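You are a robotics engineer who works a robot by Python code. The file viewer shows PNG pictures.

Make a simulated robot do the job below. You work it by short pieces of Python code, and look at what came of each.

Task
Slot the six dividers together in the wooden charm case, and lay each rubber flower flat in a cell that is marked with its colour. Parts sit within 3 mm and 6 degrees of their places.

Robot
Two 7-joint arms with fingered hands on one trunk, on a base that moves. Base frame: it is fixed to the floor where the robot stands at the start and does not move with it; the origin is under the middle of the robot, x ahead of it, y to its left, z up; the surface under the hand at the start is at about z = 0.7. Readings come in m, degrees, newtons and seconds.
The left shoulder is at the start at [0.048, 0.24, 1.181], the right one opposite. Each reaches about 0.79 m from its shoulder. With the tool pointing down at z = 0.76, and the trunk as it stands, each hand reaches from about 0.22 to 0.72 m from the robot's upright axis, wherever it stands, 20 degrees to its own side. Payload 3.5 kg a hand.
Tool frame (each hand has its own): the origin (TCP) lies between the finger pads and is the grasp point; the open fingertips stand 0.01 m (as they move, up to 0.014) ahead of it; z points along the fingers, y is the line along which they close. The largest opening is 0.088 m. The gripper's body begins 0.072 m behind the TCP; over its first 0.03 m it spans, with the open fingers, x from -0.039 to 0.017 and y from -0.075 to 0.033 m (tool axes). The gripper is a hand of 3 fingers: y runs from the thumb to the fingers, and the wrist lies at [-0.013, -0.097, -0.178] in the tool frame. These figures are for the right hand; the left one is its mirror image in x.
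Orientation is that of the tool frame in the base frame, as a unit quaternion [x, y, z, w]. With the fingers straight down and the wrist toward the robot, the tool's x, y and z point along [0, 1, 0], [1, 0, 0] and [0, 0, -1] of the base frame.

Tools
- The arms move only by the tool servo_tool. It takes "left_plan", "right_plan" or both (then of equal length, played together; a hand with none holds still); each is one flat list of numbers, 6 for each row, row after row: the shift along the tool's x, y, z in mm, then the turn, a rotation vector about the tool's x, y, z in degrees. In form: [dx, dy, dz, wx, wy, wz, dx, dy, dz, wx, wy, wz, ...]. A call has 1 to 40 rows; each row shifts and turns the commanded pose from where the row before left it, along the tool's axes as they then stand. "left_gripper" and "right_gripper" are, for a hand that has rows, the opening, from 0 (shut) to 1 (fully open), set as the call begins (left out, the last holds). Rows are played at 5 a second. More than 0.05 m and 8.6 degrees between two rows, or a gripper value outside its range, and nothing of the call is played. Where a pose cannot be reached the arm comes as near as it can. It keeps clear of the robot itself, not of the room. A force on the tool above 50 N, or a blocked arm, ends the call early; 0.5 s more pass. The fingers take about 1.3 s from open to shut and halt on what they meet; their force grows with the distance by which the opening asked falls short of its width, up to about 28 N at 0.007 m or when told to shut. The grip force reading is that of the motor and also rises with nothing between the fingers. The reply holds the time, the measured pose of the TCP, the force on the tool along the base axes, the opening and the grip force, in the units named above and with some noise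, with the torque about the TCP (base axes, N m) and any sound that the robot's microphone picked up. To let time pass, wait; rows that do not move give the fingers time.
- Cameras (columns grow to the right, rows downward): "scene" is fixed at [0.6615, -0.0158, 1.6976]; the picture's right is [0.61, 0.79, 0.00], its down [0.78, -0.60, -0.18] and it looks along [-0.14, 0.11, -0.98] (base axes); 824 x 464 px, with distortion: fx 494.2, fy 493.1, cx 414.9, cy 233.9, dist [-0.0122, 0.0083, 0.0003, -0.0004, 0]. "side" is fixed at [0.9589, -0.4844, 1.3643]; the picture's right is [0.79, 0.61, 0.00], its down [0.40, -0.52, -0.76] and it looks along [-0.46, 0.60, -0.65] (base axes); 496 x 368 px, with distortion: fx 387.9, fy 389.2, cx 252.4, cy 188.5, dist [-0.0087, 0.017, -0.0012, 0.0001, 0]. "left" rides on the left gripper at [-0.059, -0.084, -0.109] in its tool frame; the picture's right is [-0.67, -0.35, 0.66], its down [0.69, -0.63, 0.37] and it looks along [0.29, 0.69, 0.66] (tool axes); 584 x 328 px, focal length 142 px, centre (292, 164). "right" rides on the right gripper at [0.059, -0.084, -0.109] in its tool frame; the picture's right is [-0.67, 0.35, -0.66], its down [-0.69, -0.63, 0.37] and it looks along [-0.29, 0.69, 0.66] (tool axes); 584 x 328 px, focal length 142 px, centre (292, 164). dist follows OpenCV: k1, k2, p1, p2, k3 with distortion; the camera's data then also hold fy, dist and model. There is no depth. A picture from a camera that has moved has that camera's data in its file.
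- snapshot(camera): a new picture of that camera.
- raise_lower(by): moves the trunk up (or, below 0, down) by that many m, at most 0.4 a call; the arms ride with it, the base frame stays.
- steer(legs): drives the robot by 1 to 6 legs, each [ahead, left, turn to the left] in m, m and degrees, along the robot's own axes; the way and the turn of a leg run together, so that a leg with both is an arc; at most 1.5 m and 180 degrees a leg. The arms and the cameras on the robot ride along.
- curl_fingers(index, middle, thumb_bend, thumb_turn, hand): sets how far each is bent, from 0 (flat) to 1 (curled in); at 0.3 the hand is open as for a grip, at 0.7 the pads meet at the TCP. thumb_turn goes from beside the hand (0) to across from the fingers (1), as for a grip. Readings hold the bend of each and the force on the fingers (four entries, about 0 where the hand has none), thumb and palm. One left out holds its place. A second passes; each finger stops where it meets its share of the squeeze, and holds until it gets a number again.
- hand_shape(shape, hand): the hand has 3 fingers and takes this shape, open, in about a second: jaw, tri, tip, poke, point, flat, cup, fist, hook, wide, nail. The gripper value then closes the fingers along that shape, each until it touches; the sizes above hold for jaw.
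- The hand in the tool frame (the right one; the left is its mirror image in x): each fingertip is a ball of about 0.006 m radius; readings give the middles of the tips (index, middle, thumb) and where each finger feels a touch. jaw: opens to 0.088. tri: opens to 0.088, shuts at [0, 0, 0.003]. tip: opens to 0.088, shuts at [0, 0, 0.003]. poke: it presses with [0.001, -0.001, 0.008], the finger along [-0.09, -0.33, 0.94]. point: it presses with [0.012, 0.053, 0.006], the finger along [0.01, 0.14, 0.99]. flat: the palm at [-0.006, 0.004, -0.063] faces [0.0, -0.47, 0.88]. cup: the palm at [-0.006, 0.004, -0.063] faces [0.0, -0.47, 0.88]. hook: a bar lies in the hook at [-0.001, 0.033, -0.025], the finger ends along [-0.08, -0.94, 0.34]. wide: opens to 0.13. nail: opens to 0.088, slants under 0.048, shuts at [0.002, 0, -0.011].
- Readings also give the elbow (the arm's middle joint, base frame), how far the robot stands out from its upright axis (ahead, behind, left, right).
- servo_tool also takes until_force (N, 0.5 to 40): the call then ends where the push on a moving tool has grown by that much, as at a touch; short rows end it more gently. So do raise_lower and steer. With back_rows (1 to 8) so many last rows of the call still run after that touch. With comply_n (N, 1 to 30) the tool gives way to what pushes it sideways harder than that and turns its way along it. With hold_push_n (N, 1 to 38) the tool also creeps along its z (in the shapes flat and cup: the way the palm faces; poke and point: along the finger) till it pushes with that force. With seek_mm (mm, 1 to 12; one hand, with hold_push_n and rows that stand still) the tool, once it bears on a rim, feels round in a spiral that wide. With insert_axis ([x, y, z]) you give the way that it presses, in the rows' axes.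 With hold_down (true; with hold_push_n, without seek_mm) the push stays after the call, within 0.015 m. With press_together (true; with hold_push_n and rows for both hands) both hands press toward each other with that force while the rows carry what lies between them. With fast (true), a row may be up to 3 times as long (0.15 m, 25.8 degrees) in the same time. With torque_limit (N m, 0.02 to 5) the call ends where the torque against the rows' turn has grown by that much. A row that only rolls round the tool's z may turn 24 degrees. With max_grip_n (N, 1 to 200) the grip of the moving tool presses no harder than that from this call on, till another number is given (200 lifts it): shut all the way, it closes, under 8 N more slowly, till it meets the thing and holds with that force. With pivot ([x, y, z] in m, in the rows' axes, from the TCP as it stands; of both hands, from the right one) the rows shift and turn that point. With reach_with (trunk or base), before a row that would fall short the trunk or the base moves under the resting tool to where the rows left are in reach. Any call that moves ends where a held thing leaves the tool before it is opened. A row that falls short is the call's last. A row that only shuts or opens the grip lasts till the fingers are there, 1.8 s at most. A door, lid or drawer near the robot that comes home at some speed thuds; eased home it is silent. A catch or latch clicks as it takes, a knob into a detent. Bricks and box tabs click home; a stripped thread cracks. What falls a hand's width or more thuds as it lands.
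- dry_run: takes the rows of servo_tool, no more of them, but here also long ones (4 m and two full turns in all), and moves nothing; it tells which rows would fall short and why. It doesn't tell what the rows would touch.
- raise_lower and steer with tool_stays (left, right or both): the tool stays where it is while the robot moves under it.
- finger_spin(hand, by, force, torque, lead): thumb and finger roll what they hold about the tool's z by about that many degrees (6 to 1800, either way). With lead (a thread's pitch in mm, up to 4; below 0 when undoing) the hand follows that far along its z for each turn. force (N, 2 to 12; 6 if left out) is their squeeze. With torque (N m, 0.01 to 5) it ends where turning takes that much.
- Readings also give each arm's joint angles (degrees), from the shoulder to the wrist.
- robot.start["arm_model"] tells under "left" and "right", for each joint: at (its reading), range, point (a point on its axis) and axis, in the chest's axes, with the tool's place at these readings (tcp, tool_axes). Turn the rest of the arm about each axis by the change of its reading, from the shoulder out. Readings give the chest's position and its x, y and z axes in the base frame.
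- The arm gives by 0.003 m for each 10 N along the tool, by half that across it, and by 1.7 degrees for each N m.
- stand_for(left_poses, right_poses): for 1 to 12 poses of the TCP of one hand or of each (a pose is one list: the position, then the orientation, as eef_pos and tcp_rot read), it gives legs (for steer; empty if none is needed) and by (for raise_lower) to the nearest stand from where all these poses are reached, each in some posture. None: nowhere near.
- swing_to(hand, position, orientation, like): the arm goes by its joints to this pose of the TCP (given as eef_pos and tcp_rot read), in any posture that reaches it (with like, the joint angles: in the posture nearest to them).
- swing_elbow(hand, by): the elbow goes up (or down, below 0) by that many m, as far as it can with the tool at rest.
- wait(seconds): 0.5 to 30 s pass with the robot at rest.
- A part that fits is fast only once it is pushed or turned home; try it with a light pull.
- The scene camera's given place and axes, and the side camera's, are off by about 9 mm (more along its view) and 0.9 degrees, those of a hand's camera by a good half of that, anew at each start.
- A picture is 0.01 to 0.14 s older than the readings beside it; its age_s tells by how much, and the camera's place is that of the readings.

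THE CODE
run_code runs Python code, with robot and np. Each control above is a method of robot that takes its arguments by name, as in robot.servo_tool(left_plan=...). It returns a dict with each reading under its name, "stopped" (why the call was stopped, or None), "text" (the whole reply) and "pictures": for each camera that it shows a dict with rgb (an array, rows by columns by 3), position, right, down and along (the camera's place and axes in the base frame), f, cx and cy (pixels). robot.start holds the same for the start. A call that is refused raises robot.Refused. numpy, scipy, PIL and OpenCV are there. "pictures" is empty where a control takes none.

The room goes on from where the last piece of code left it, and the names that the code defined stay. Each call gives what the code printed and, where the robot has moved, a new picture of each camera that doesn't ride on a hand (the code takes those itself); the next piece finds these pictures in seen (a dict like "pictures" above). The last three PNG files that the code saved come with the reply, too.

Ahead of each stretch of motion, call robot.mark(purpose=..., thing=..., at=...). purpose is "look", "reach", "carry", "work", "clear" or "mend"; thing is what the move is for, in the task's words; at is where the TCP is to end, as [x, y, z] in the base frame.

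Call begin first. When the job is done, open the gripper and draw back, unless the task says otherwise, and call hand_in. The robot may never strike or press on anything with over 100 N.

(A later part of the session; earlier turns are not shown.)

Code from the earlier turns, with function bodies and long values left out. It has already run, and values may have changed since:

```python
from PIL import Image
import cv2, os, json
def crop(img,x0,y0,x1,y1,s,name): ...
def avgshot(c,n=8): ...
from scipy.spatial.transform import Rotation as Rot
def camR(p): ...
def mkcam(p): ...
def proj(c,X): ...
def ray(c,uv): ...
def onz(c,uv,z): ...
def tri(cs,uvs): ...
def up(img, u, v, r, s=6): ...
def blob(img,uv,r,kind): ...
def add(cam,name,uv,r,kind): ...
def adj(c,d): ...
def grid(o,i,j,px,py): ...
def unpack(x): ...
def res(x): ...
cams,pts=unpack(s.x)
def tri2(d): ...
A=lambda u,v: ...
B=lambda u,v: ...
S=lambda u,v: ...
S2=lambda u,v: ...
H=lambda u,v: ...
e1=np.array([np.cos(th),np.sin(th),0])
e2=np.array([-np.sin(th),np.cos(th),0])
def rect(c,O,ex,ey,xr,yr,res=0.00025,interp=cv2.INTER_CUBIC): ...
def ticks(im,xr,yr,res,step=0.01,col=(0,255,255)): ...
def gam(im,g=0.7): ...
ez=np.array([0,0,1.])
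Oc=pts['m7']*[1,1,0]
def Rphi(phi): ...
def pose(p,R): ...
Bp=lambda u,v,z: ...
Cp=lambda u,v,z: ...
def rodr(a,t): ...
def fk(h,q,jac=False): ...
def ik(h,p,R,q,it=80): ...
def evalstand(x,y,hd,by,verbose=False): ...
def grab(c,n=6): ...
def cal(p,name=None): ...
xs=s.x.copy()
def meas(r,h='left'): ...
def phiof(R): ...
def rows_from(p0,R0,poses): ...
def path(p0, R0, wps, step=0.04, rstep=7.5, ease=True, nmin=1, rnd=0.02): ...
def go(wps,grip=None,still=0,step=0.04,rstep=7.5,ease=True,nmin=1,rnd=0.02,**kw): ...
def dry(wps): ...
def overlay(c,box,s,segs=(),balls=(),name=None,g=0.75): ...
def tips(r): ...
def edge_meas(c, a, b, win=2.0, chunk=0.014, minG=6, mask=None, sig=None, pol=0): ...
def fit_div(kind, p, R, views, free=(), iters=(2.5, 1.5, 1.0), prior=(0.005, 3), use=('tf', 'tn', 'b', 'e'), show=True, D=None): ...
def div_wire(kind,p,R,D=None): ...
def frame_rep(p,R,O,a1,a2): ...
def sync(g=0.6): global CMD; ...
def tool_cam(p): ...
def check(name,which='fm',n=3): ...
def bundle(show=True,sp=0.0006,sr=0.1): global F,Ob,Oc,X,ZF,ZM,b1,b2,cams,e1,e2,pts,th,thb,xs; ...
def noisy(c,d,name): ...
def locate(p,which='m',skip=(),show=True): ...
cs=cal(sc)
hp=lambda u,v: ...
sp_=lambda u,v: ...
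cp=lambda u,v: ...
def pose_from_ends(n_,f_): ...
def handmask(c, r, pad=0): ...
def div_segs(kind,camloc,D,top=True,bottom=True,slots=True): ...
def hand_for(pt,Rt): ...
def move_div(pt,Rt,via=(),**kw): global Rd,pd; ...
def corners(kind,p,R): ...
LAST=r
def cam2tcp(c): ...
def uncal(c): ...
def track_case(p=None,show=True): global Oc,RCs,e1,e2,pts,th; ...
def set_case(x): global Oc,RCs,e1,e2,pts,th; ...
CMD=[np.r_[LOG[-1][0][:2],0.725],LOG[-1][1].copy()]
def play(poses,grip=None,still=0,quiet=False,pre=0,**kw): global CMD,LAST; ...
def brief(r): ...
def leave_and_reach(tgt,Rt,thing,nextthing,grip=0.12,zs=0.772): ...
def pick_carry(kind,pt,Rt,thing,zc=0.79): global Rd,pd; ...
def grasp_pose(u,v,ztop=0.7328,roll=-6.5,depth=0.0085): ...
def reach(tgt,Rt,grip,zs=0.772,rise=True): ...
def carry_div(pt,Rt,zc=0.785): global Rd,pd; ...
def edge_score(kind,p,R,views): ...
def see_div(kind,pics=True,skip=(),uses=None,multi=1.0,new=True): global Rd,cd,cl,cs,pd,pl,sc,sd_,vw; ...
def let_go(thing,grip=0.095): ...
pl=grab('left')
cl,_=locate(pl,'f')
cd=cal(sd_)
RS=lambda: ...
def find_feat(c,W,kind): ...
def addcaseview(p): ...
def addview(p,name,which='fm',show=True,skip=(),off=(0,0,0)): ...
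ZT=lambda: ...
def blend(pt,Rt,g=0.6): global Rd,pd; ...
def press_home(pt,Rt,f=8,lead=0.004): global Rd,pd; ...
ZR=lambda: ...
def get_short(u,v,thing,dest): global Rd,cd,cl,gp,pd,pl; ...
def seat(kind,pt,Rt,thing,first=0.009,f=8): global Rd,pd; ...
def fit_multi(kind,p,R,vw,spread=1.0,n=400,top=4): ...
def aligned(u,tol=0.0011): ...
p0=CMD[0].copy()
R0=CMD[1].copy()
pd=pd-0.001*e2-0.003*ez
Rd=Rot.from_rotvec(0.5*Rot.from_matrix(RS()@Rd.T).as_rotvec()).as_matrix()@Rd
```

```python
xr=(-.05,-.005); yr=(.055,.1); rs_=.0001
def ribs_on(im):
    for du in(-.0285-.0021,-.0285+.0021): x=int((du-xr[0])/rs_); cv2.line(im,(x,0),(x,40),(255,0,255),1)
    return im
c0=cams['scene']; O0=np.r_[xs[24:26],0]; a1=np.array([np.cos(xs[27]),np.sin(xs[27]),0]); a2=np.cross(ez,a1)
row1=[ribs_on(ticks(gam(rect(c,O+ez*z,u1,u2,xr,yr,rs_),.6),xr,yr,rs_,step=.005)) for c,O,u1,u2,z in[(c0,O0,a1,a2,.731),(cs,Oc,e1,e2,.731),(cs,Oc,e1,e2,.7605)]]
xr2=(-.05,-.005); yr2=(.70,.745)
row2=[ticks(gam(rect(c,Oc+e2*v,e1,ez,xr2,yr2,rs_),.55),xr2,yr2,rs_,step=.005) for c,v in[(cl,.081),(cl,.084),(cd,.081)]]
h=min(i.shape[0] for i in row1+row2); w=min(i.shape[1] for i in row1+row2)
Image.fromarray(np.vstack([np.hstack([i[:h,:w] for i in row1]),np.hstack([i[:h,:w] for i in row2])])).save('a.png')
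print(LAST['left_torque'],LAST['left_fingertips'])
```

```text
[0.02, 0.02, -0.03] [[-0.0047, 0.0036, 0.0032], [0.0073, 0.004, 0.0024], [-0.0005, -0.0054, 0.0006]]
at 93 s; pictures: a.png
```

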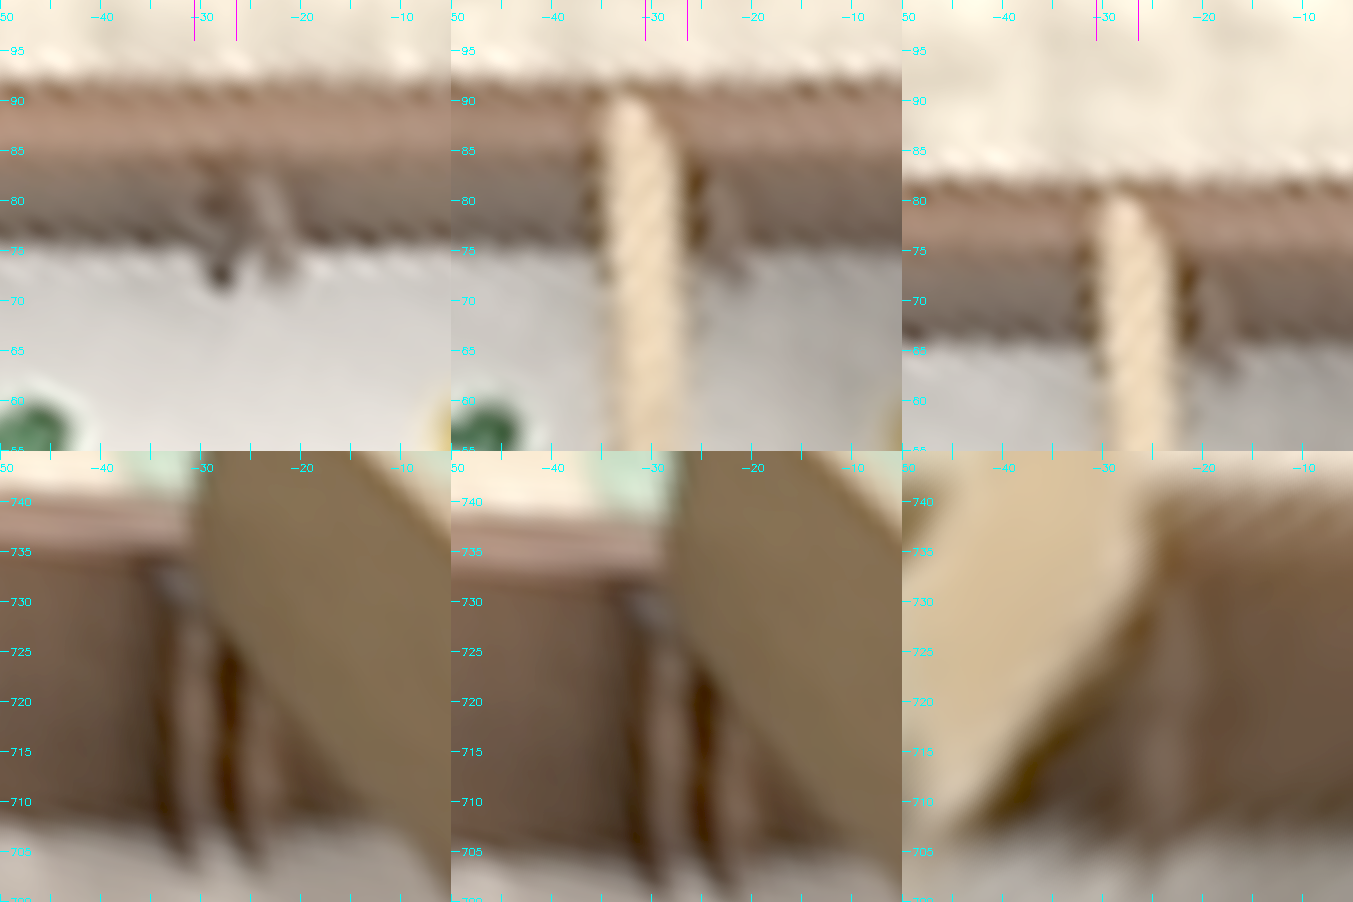

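```python
robot.mark(purpose='mend',thing='third short divider',at=list(CMD[0]))
p0=CMD[0].copy(); R0=CMD[1].copy(); R1=Rot.from_euler('z',0.45,degrees=True).as_matrix()@R0; p1=p0-0.0006*e1+0.0003*e2
poses=[(p0+.004*ez,R0),(p0+.0075*ez,R0),(p1+.008*ez,R1),(p1+.0075*ez,R1),(p1+.005*ez,R1),(p1+.002*ez,R1),(p1,R1)]
r=play(poses,until_force=4)
pd=Cp(-.0285,0,.7535); Rd=RS()@Rot.from_euler('y',-2,degrees=True).as_matrix()
see_div('S',multi=1.3)
```

```text
t 95.0 stop  | p [0.5921 0.2467 0.7441] phi -13.54 m-c [-0.1  1.1  0.2] [ 0.21 -0.   -0.07] | F [0.6, -1.0, -0.5] w 0.0 g 28.6 ff [15.6, 10.0, 0.0, 0.1, 25.3, 0.0] elbz 0.8367
case 12 shift [-0.01 -0.06] -0.007 rms mm 0.19
locate 4 [ 0.07  0.03 -0.22] [-0.3  -0.56 -0.27] rms px 0.08
score 15.68
 |v0 tf:4 -0.31~0.13 tn:5 0.37~0.24 b:7 0.01~0.07 e:2 0.04~0.37  |v1 tf:4 -0.08~0.14 b:5 0.04~0.21 e:4 -0.16~0.33  |v2 tf:4 -0.05~0.50 b:4 0.07~0.02 
   sd [0.19 0.31 0.24] [0.55 0.25 0.2 ] {}
top centre [-29.31  -0.67 752.18] roll,pitch,yaw [-0.43 -6.22  0.77] bottom corners [array([-28. , -80.1, 713.8]), array([-30.2,  85.1, 731.8])]
at 95 s; pictures: scene, side, a.png
```

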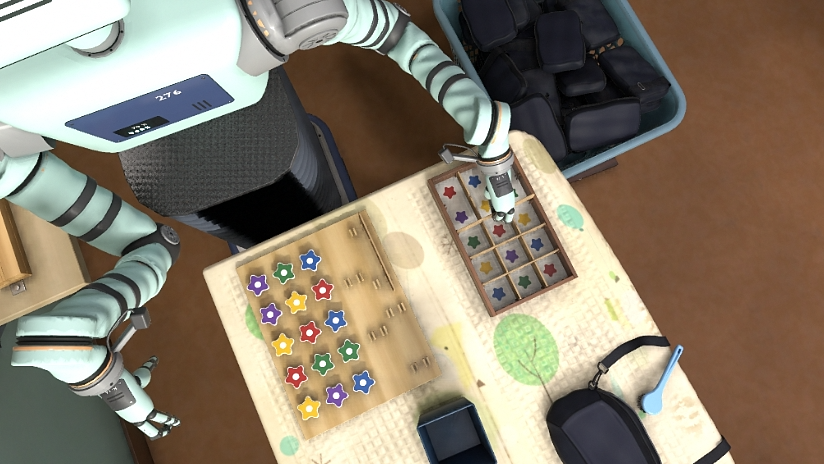

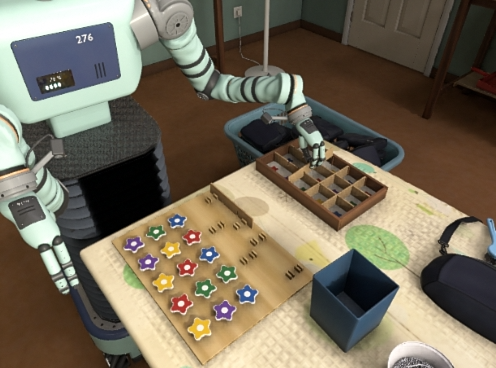

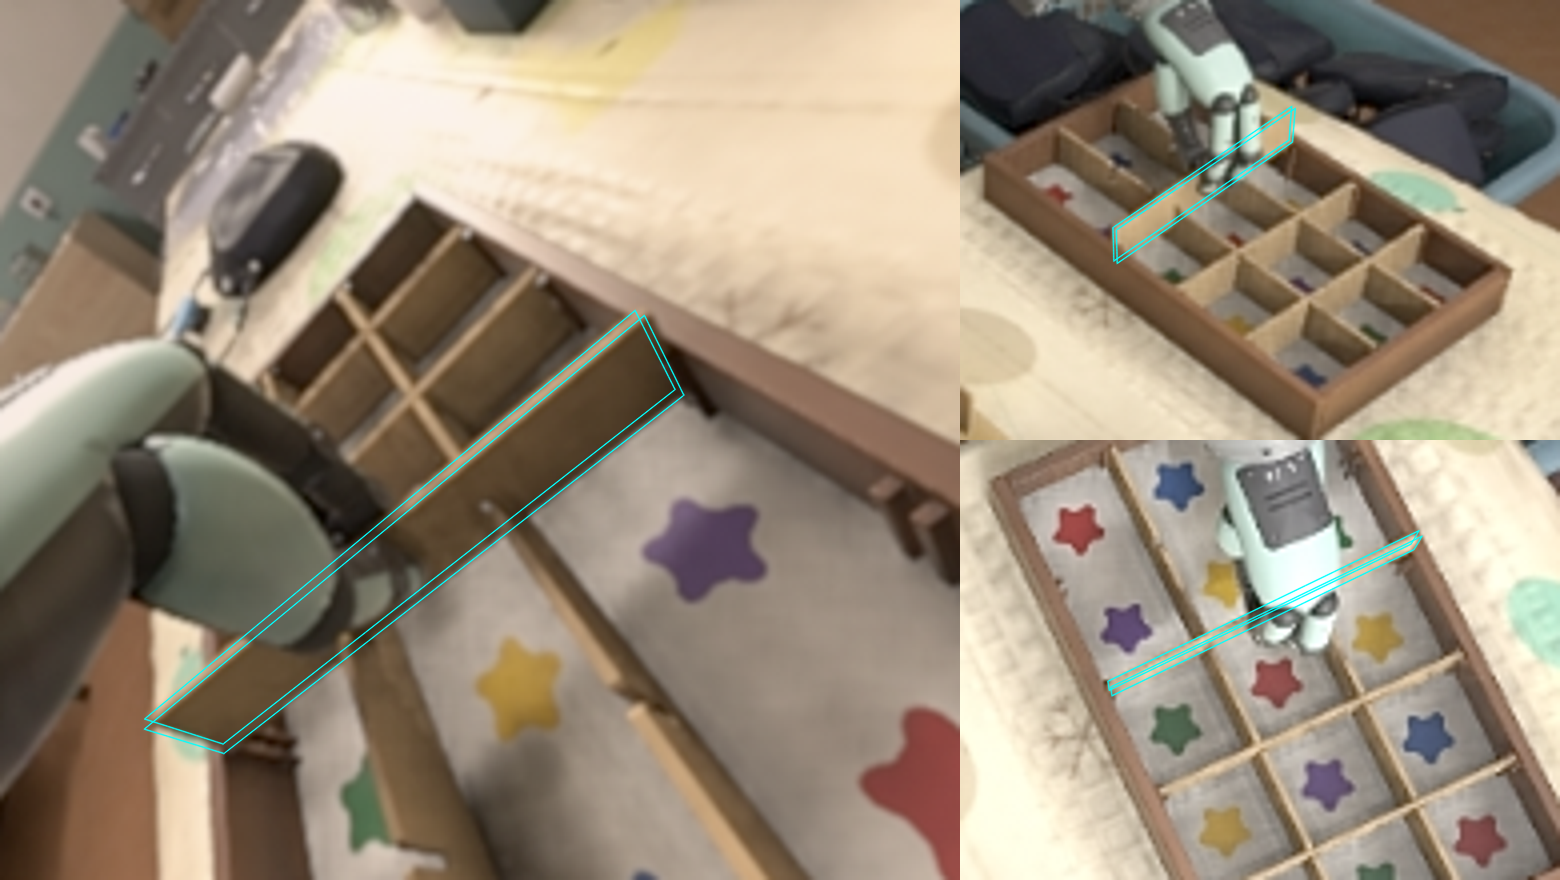

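```python
def zoomcorner(u0):
    global xr
    xr=(u0-.0215,u0+.0235); yr=(.055,.1); rs_=.0001
    def ribs_on(im):
        for du in(u0-.0021,u0+.0021): x=int((du-xr[0])/rs_); cv2.line(im,(x,0),(x,40),(255,0,255),1)
        return im
    row1=[ribs_on(ticks(gam(rect(c,O+ez*z,u1,u2,xr,yr,rs_),.6),xr,yr,rs_,step=.005)) for c,O,u1,u2,z in[(c0,O0,a1,a2,.731),(cs,Oc,e1,e2,.731),(cs,Oc,e1,e2,.7605)]]
    yr2=(.70,.745)
    row2=[ticks(gam(rect(c,Oc+e2*v,e1,ez,xr,yr2,rs_),.55),xr,yr2,rs_,step=.005) for c,v in[(cl,.081),(cl,.084),(cd,.081)]]
    h=min(i.shape[0] for i in row1+row2); w=min(i.shape[1] for i in row1+row2)
    Image.fromarray(np.vstack([np.hstack([i[:h,:w] for i in row1]),np.hstack([i[:h,:w] for i in row2])])).save('b.png')
zoomcorner(-.0285)
crop(gam(pl['rgb'],.6),395,130,475,210,12,'c.png')
```

```text
at 95 s; pictures: b.png, c.png
```

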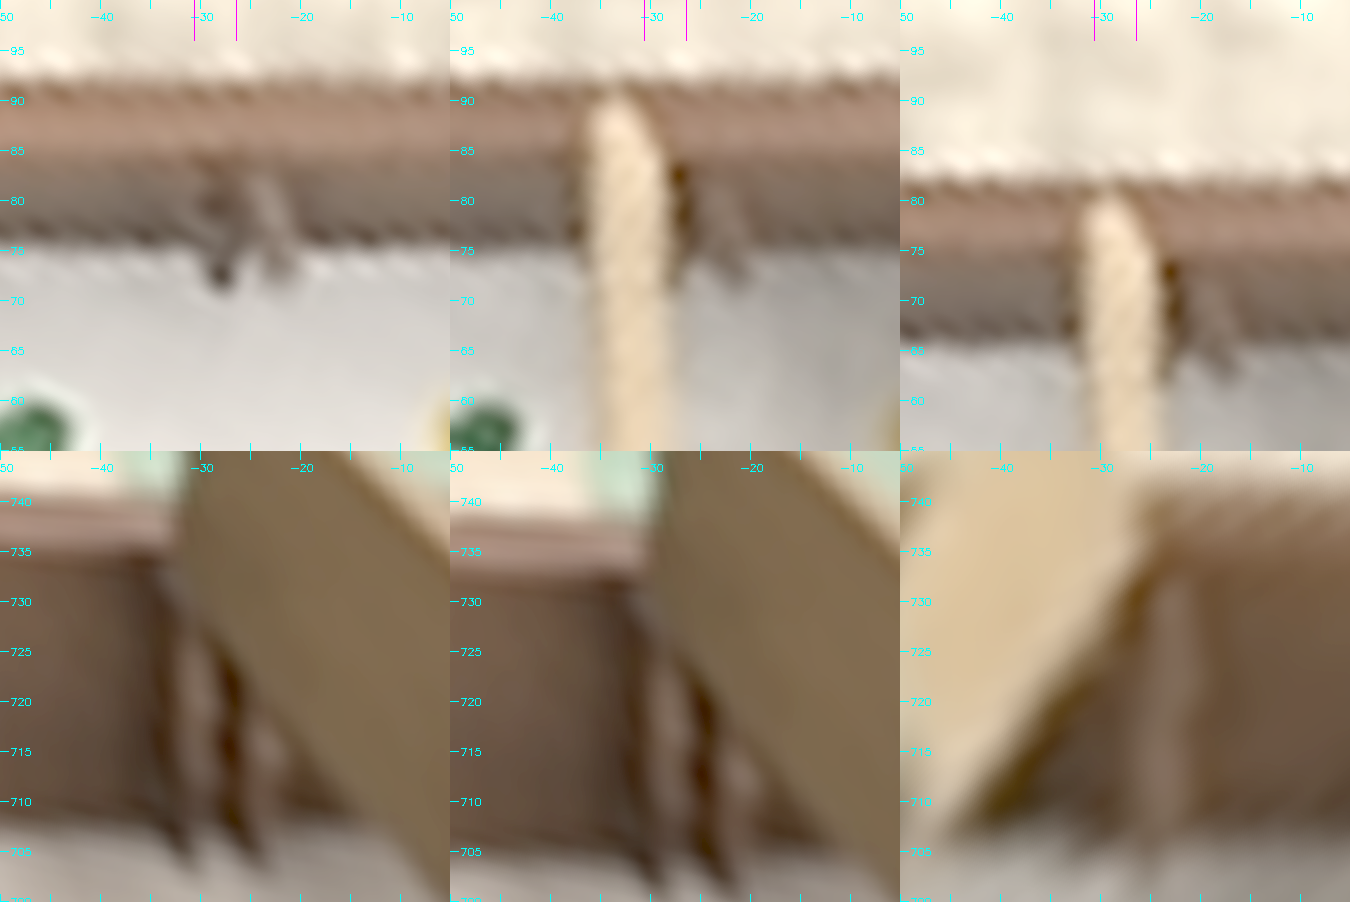

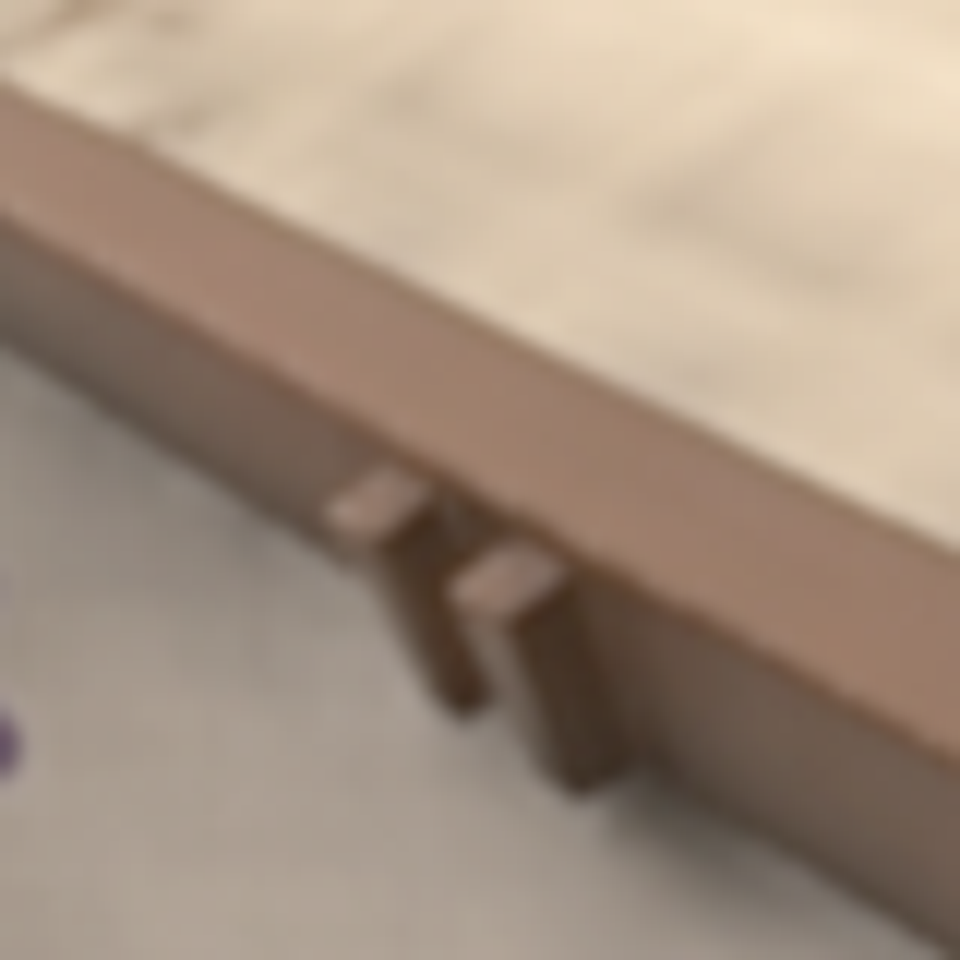

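```python
p0=CMD[0].copy(); R0=CMD[1].copy()
poses=[(p0+t*(0.0009*e1-0.0003*e2)+0.002*ez*min(1,2*t),Rot.from_euler('z',-0.3*t,degrees=True).as_matrix()@R0) for t in (.25,.5,.75,1)]
r=play(poses,still=1)
pd=Cp(-.0285,0,.7545); Rd=RS()@Rot.from_euler('y',-2,degrees=True).as_matrix()
see_div('S',multi=1.3); zoomcorner(-.0285)
```

```text
t 96.4 stop  | p [0.593  0.2458 0.7481] phi -13.54 m-c [-0.   0.7  2.2] [ 0.21 -0.    0.23] | F [-0.4, -0.5, 0.0] w 0.0 g 28.1 ff [15.6, 9.8, 0.0, 0.0, 26.3, 0.0] elbz 0.8365
case 11 shift [0.04 0.11] -0.002 rms mm 0.22
locate 3 [ 0.06 -0.   -0.13] [-1.45 -0.33 -0.99] rms px 0.10
score 16.27
 |v0 tf:3 -0.50~0.03 tn:5 0.10~0.06 b:7 -0.00~0.06 e:5 0.21~0.31  |v1 tf:4 -0.10~0.05 b:5 0.19~0.13 e:5 0.25~0.59  |v2 tf:4 0.08~0.11 b:4 0.06~0.03 
   sd [0.24 0.23 0.22] [0.38 0.2  0.17] {}
top centre [-28.14  -0.8  753.68] roll,pitch,yaw [-0.19 -4.44  0.1 ] bottom corners [array([-27.9, -81.4, 717.7]), array([-28.2,  84.3, 730.6])]
at 96 s; pictures: scene, side, a.png, b.png
```

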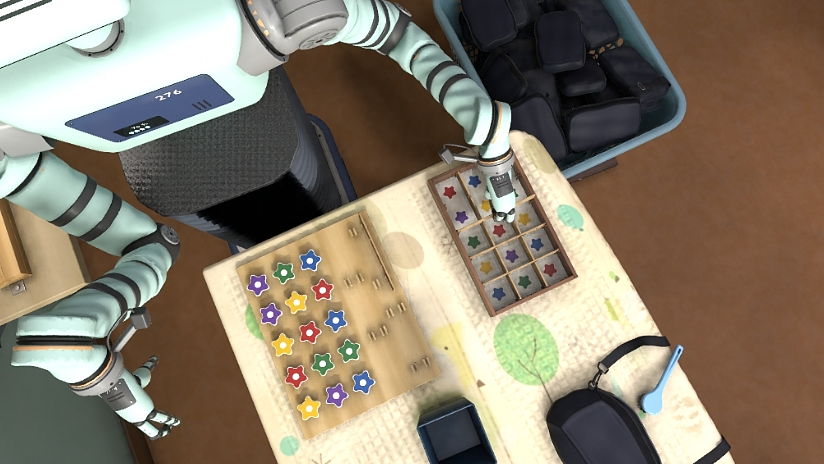

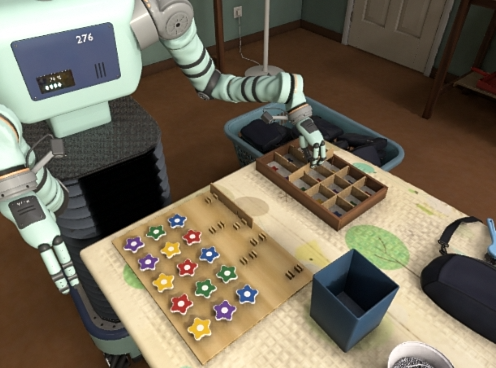

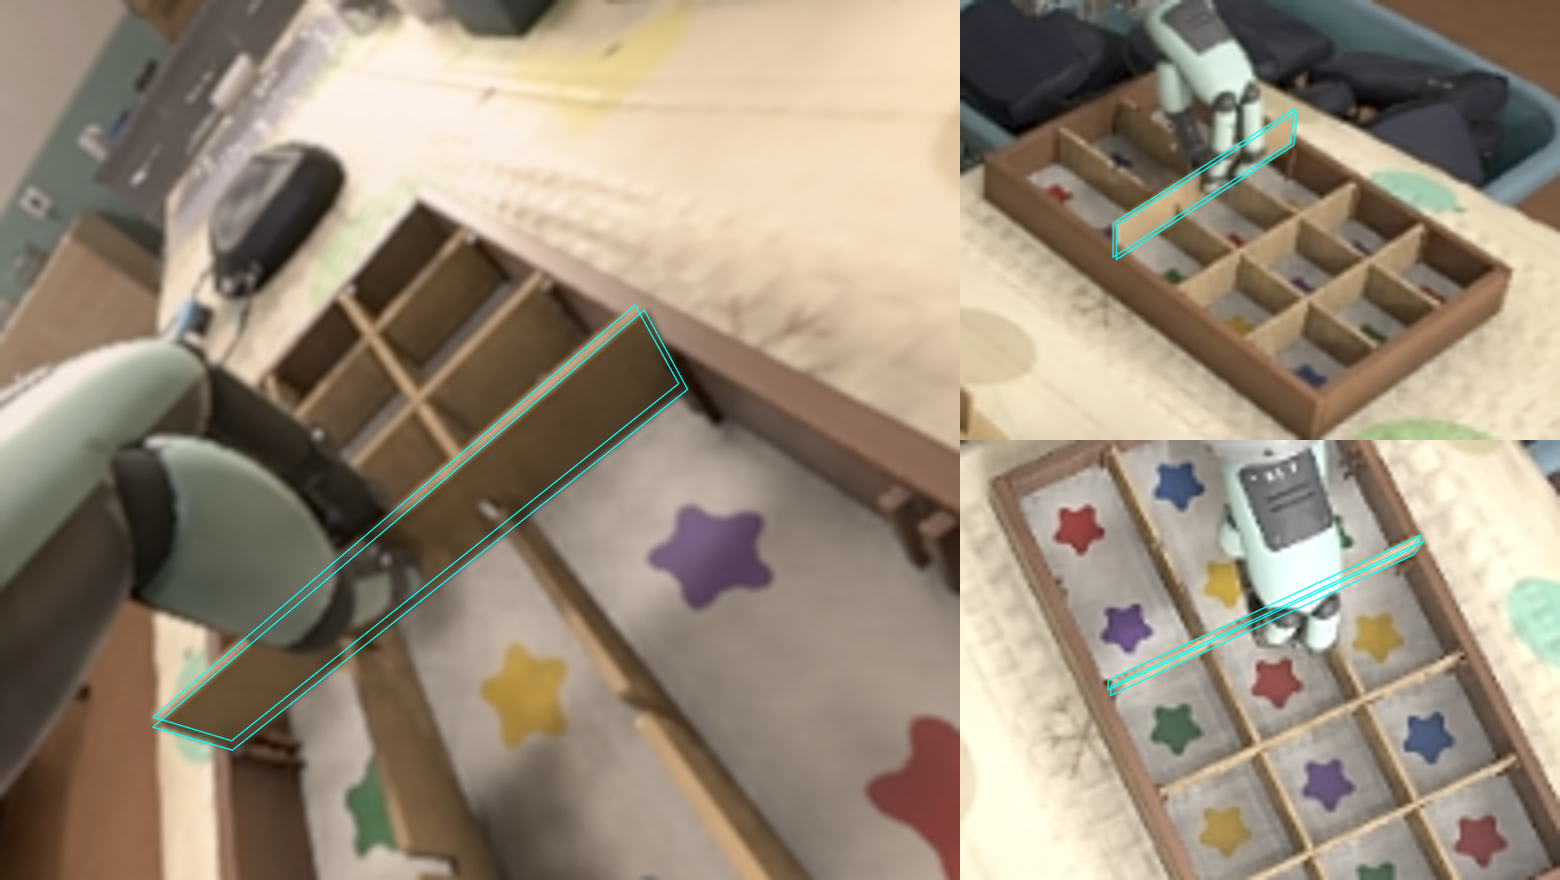

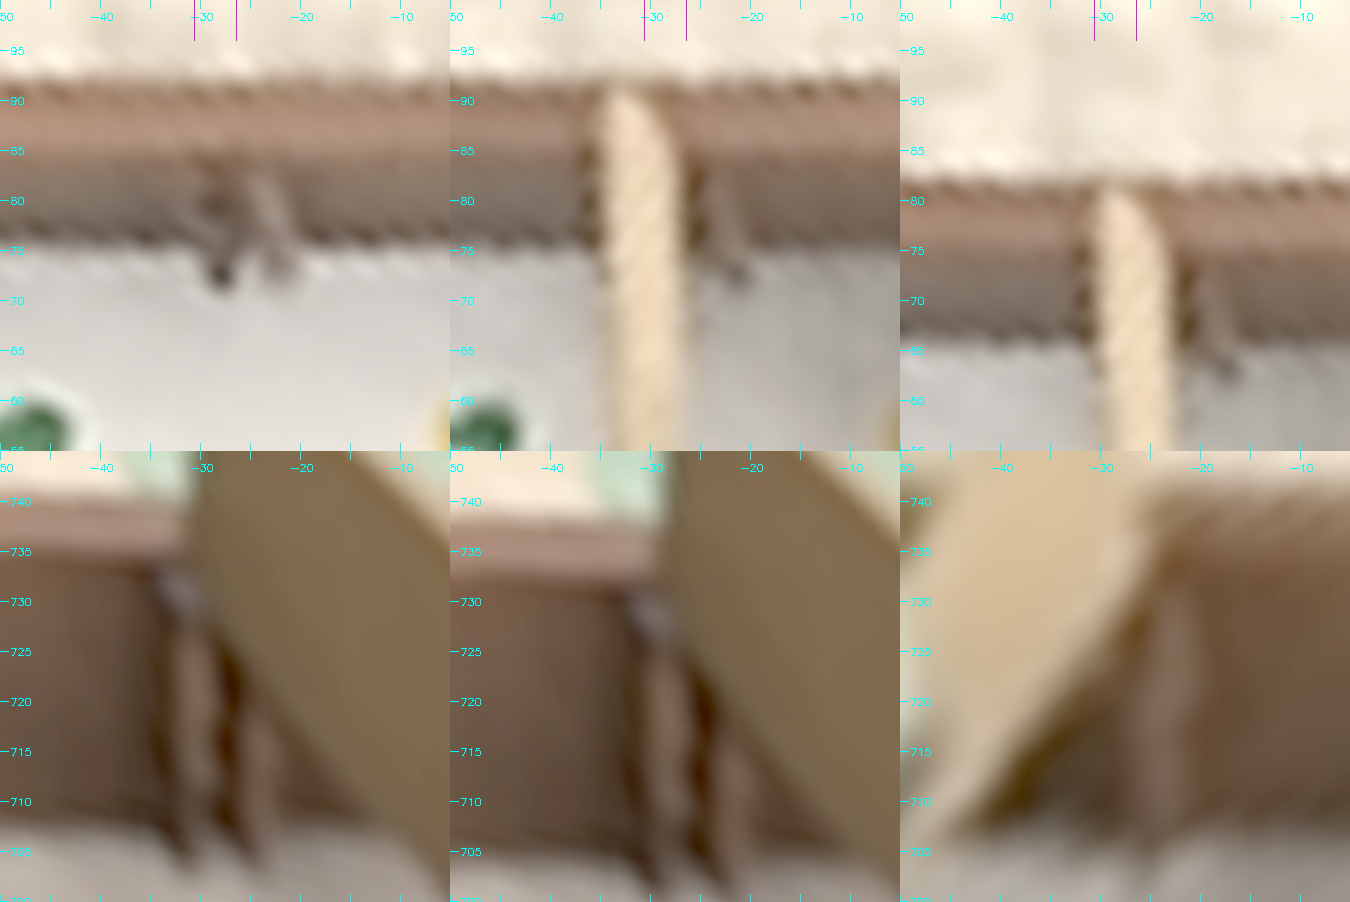

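```python
p0=CMD[0].copy(); R0=CMD[1].copy(); p1=p0-0.0013*e2-0.0003*e1
Rp=lambda a:Rot.from_rotvec(-e1*np.radians(a)).as_matrix()@R0   # far (+v) end goes down
poses=[((p0+p1)/2,R0),(p1,R0),(p1-0.0005*ez,Rp(.7)),(p1-0.0015*ez,Rp(1.5))]
r=play(poses,still=1,until_force=5)
pd=Cp(-.0285,0,.7525); Rd=RS()@Rot.from_euler('y',-1,degrees=True).as_matrix()
see_div('S',multi=1.3); zoomcorner(-.0285)
```

```text
t 97.5 stop  | p [0.5943 0.2455 0.7456] phi -13.40 m-c [1.9 1.6 1.2] [0.02 0.1  0.09] | F [-0.1, 0.1, 0.8] w 0.0 g 27.8 ff [16.6, 8.8, 0.1, 0.0, 25.6, 0.0] elbz 0.8363
case 12 shift [ 0.12 -0.2 ] 0.049 rms mm 0.2
locate 3 [ 0.05 -0.01 -0.16] [-2.31 -0.34 -1.34] rms px 0.07
score 15.54
 |v0 tf:3 -0.17~0.05 tn:5 0.45~0.17 b:7 0.03~0.12 e:5 0.07~0.19  |v1 tf:4 -0.08~0.03 b:5 0.09~0.16 e:6 0.41~0.64  |v2 tf:4 0.13~0.19 b:4 0.07~0.12 
   sd [0.24 0.22 0.18] [0.52 0.18 0.14] {}
top centre [-27.83  -1.73 752.49] roll,pitch,yaw [ 0.29 -2.41  0.09] bottom corners [array([-27.9, -83.5, 719.4]), array([-28.1,  82.5, 726.4])]
at 98 s; pictures: scene, side, a.png, b.png
```

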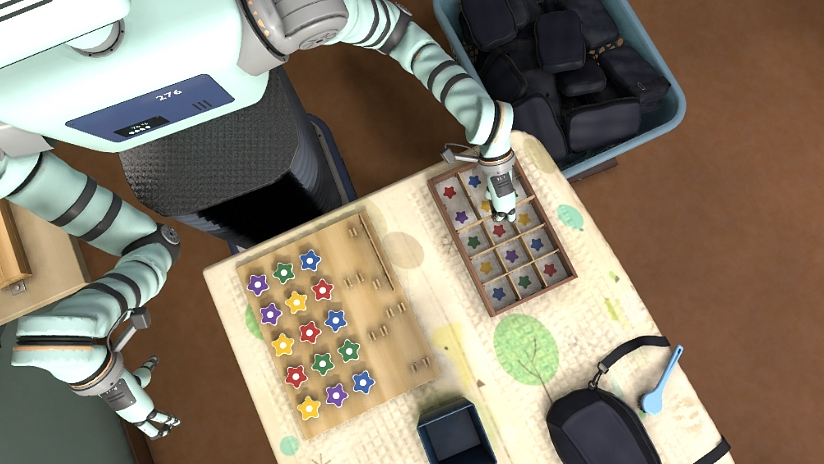

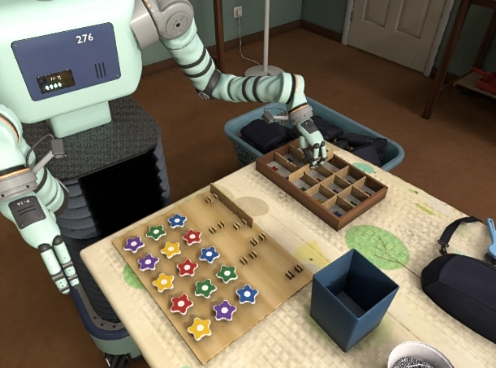

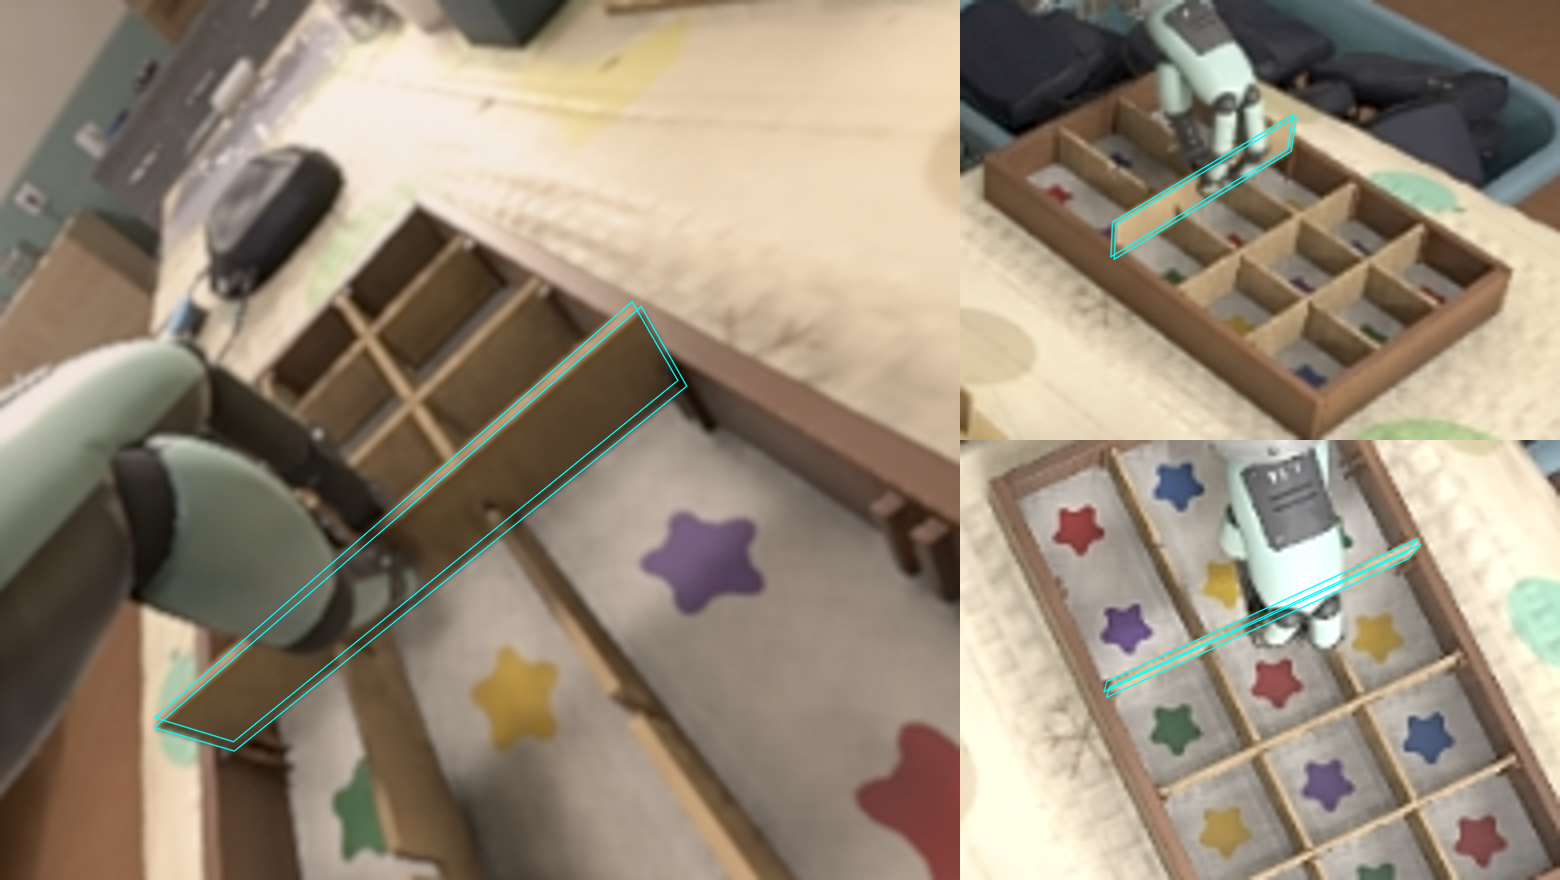

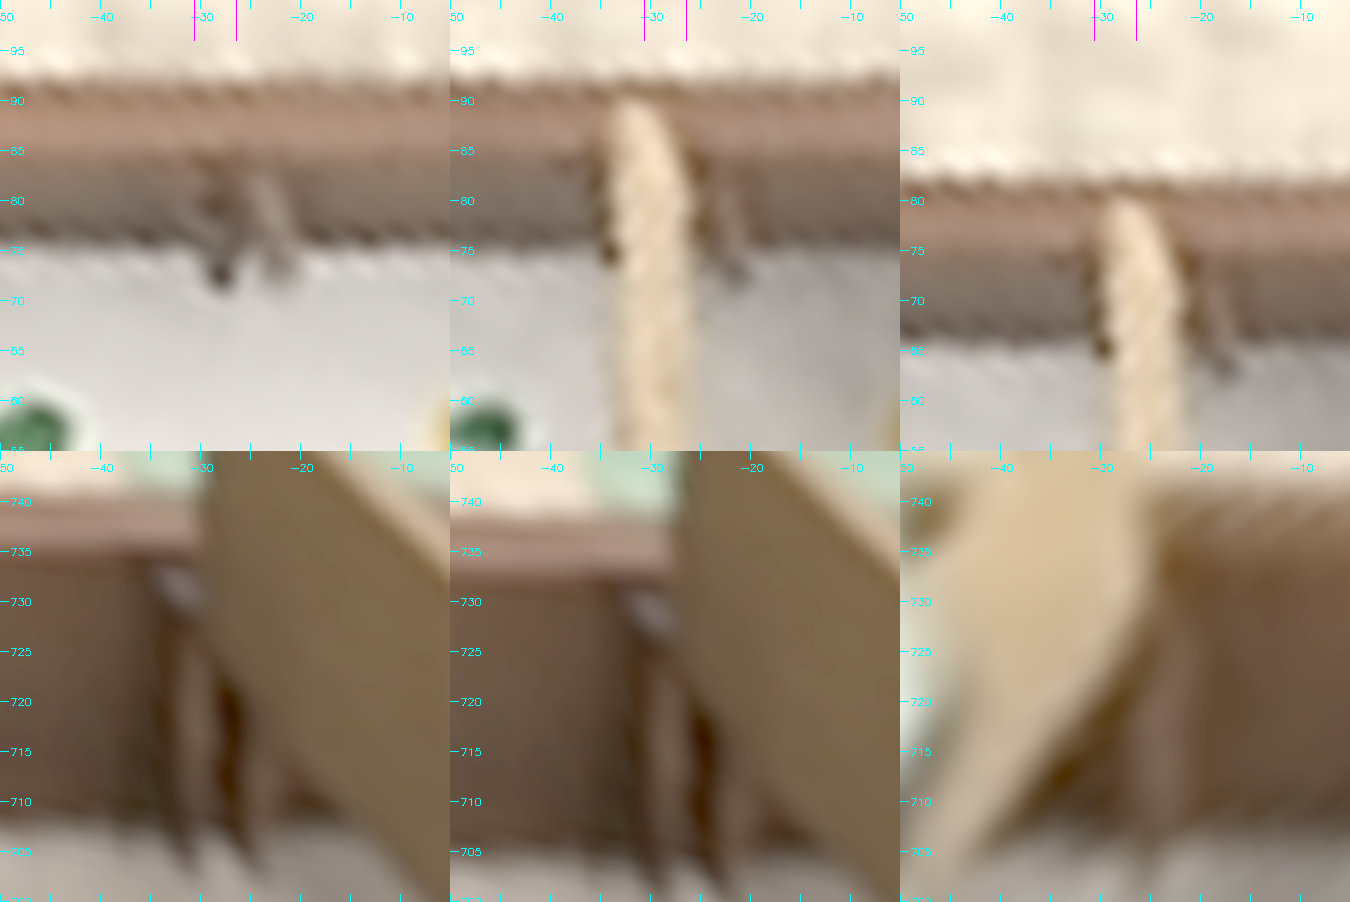

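```python
robot.mark(purpose='work',thing='third short divider',at=[CMD[0][0],CMD[0][1],0.725])
press_home(Cp(-.0283,-.0004,0),RS(),lead=0.003)
see_div('S',multi=.8)
```

```text
t 100.0 stop stopped in row 8 (left hand): the force on the tool changed by as much as was asked; the c | p [0.5931 0.2463 0.7239] phi -13.05 m-c [ 0.9  1.3 -0. ] [ 0.06 -0.12  0.15] | F [-0.1, 0.2, 2.9] w 0.0 g 27.8 ff [18.2, 8.7, 0.0, 0.0, 26.7, 0.1] elbz 0.8325
case 12 shift [-0.19 -0.3 ] 0.061 rms mm 0.19
locate 3 [-0.04 -0.01 -0.05] [-0.78 -0.82 -0.23] rms px 0.11
score 13.86
 |v0 tf:5 -0.39~0.21 tn:5 0.19~0.20 b:5 0.33~0.52 e:1 0.86~0.00  |v1 tf:4 0.13~0.07 b:3 0.15~0.20 e:4 -0.24~0.91  |v2 tf:4 -0.17~0.03 b:4 -0.03~0.04 
   sd [0.22 0.25 0.23] [0.67 0.19 0.19] {}
top centre [-28.51   3.62 732.32] roll,pitch,yaw [ 1.25 -0.33 -0.1 ] bottom corners [array([-29.3, -79.3, 702.3]), array([-29. ,  86.9, 703.2])]
at 100 s; pictures: scene, side, a.png
```

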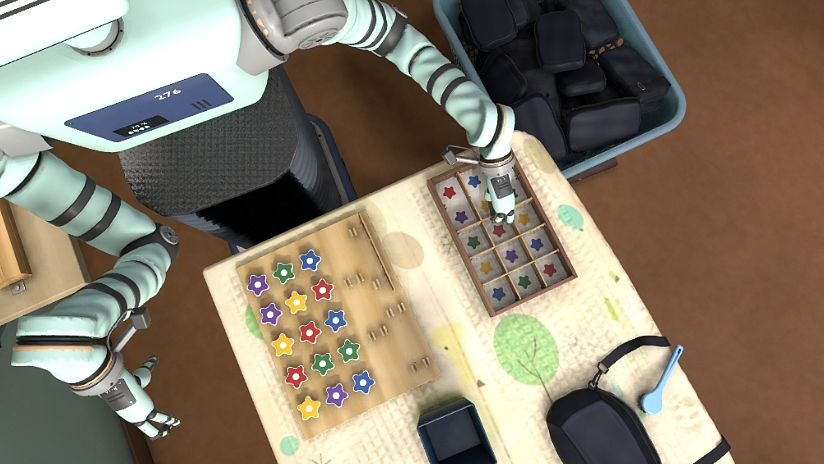

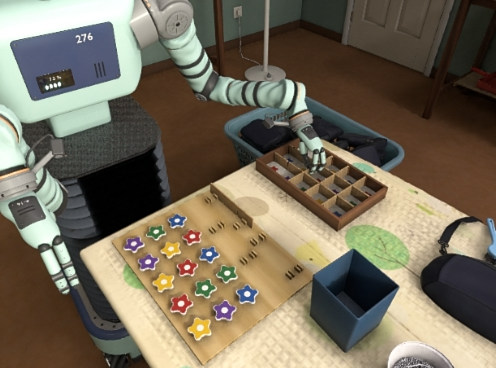

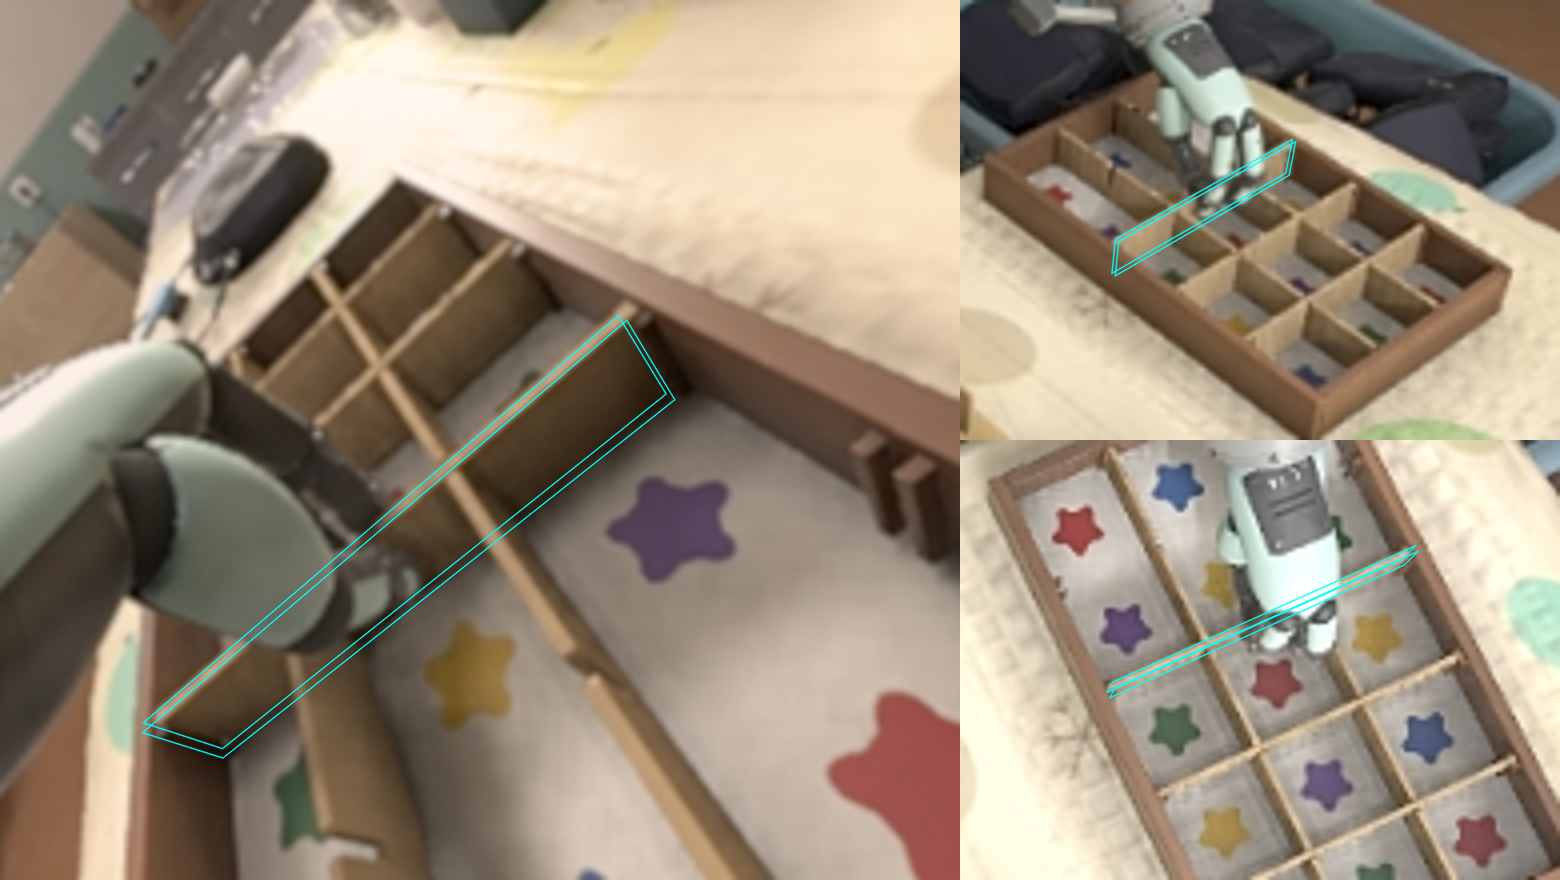

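```python
CMD[0]+=np.array([.0006,.0006,-.0008])
let_go('third short divider',grip=0.11); sync(.25)
if get_short(-.0884,.180,'fourth short divider',Cp(-.0855,0,.723)):
    track_case()
    carry_div(Cp(-.0855,0,ZT()+.037),RS(),zc=0.785)
    see_div('S',multi=1.3)
```

```text
t 105.7 stop  | p [0.5078 0.0132 0.7287] phi -102.31 m-c [ 0.7 -0.8  1.3] [-0.15  0.07 -0.03] | F [2.0, 0.0, 0.7] w 0.0091 g 0.0 ff [0.0, 0.0, 0.1, 0.0, 0.0, 0.0] elbz 0.8538
t 106.8 stop  | p [0.5075 0.014  0.7297] phi -102.32 m-c [ 0.4 -0.   2.3] [-0.16 -0.05 -0.02] | F [1.4, 2.0, 0.3] w 0.0001 g 27.6 ff [15.6, 8.7, 0.0, 0.0, 26.0, 0.1] elbz 0.8538
[[-0.0047, 0.0045, 0.0029], [0.0084, 0.0049, 0.003], [-0.0002, -0.0054, 0.0027]] [0.04, 0.71, 0.32]
t 108.0 stop  | p [0.5077 0.0139 0.743 ] phi -102.32 m-c [ 0.6 -0.1  1.6] [-0.16 -0.05 -0.02] | F [0.1, -1.4, 0.7] w 0.0001 g 27.8 ff [17.7, 9.6, 0.0, 0.0, 27.3, 0.0] elbz 0.8582
[[-0.0053, 0.0048, 0.0029], [0.0063, 0.0049, 0.0032], [-0.0015, -0.0042, 0.0023]]
score 9.65
 |v0 tf:4 -0.13~0.04 tn:5 0.03~0.04 b:7 0.01~0.18 e:6 -0.05~0.13  |v1 tn:4 0.48~0.13 b:4 0.19~0.32 e:5 -0.27~0.15 
   sd [0.13 0.31 0.27] [0.47 0.24 0.18] {}
(array([-89.57, 177.37, 749.04]), array([ 0.83,  1.  , -0.02]))
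case 13 shift [ 0.02 -0.02] -0.009 rms mm 0.19
t 111.6 stop  | p [0.5364 0.2567 0.7627] phi -13.49 m-c [ 0.9 -1.6  0.6] [-0.14  0.2  -0.43] | F [-0.5, 0.0, -0.8] w 0.0001 g 27.7 ff [17.4, 8.5, 0.1, 0.0, 26.0, 0.0] elbz 0.8557
[[-0.0053, 0.0048, 0.0029], [0.0113, 0.0044, 0.0032], [-0.0015, -0.0042, 0.0023]]
case 13 shift [-0.01  0.05] -0.02 rms mm 0.18
locate 2 [-0.    0.   -0.02] [-0.49 -0.86 -0.49] rms px 0.02
score 17.99
 |v0 tf:3 -0.48~0.02 tn:5 0.05~0.01 b:6 0.01~0.06 e:6 0.07~0.08  |v1 tf:4 -0.05~0.13 b:6 -0.04~0.12 e:5 0.40~0.26  |v2 tf:4 -0.09~0.37 b:5 0.00~0.07 
   sd [0.14 0.17 0.19] [0.39 0.2  0.1 ] {}
top centre [-86.35  -1.64 769.51] roll,pitch,yaw [-2.01 -0.99  4.79] bottom corners [array([-78.4, -83.8, 738.5]), array([-92.3,  81.7, 741.4])]
at 112 s; pictures: scene, side, a.png
```

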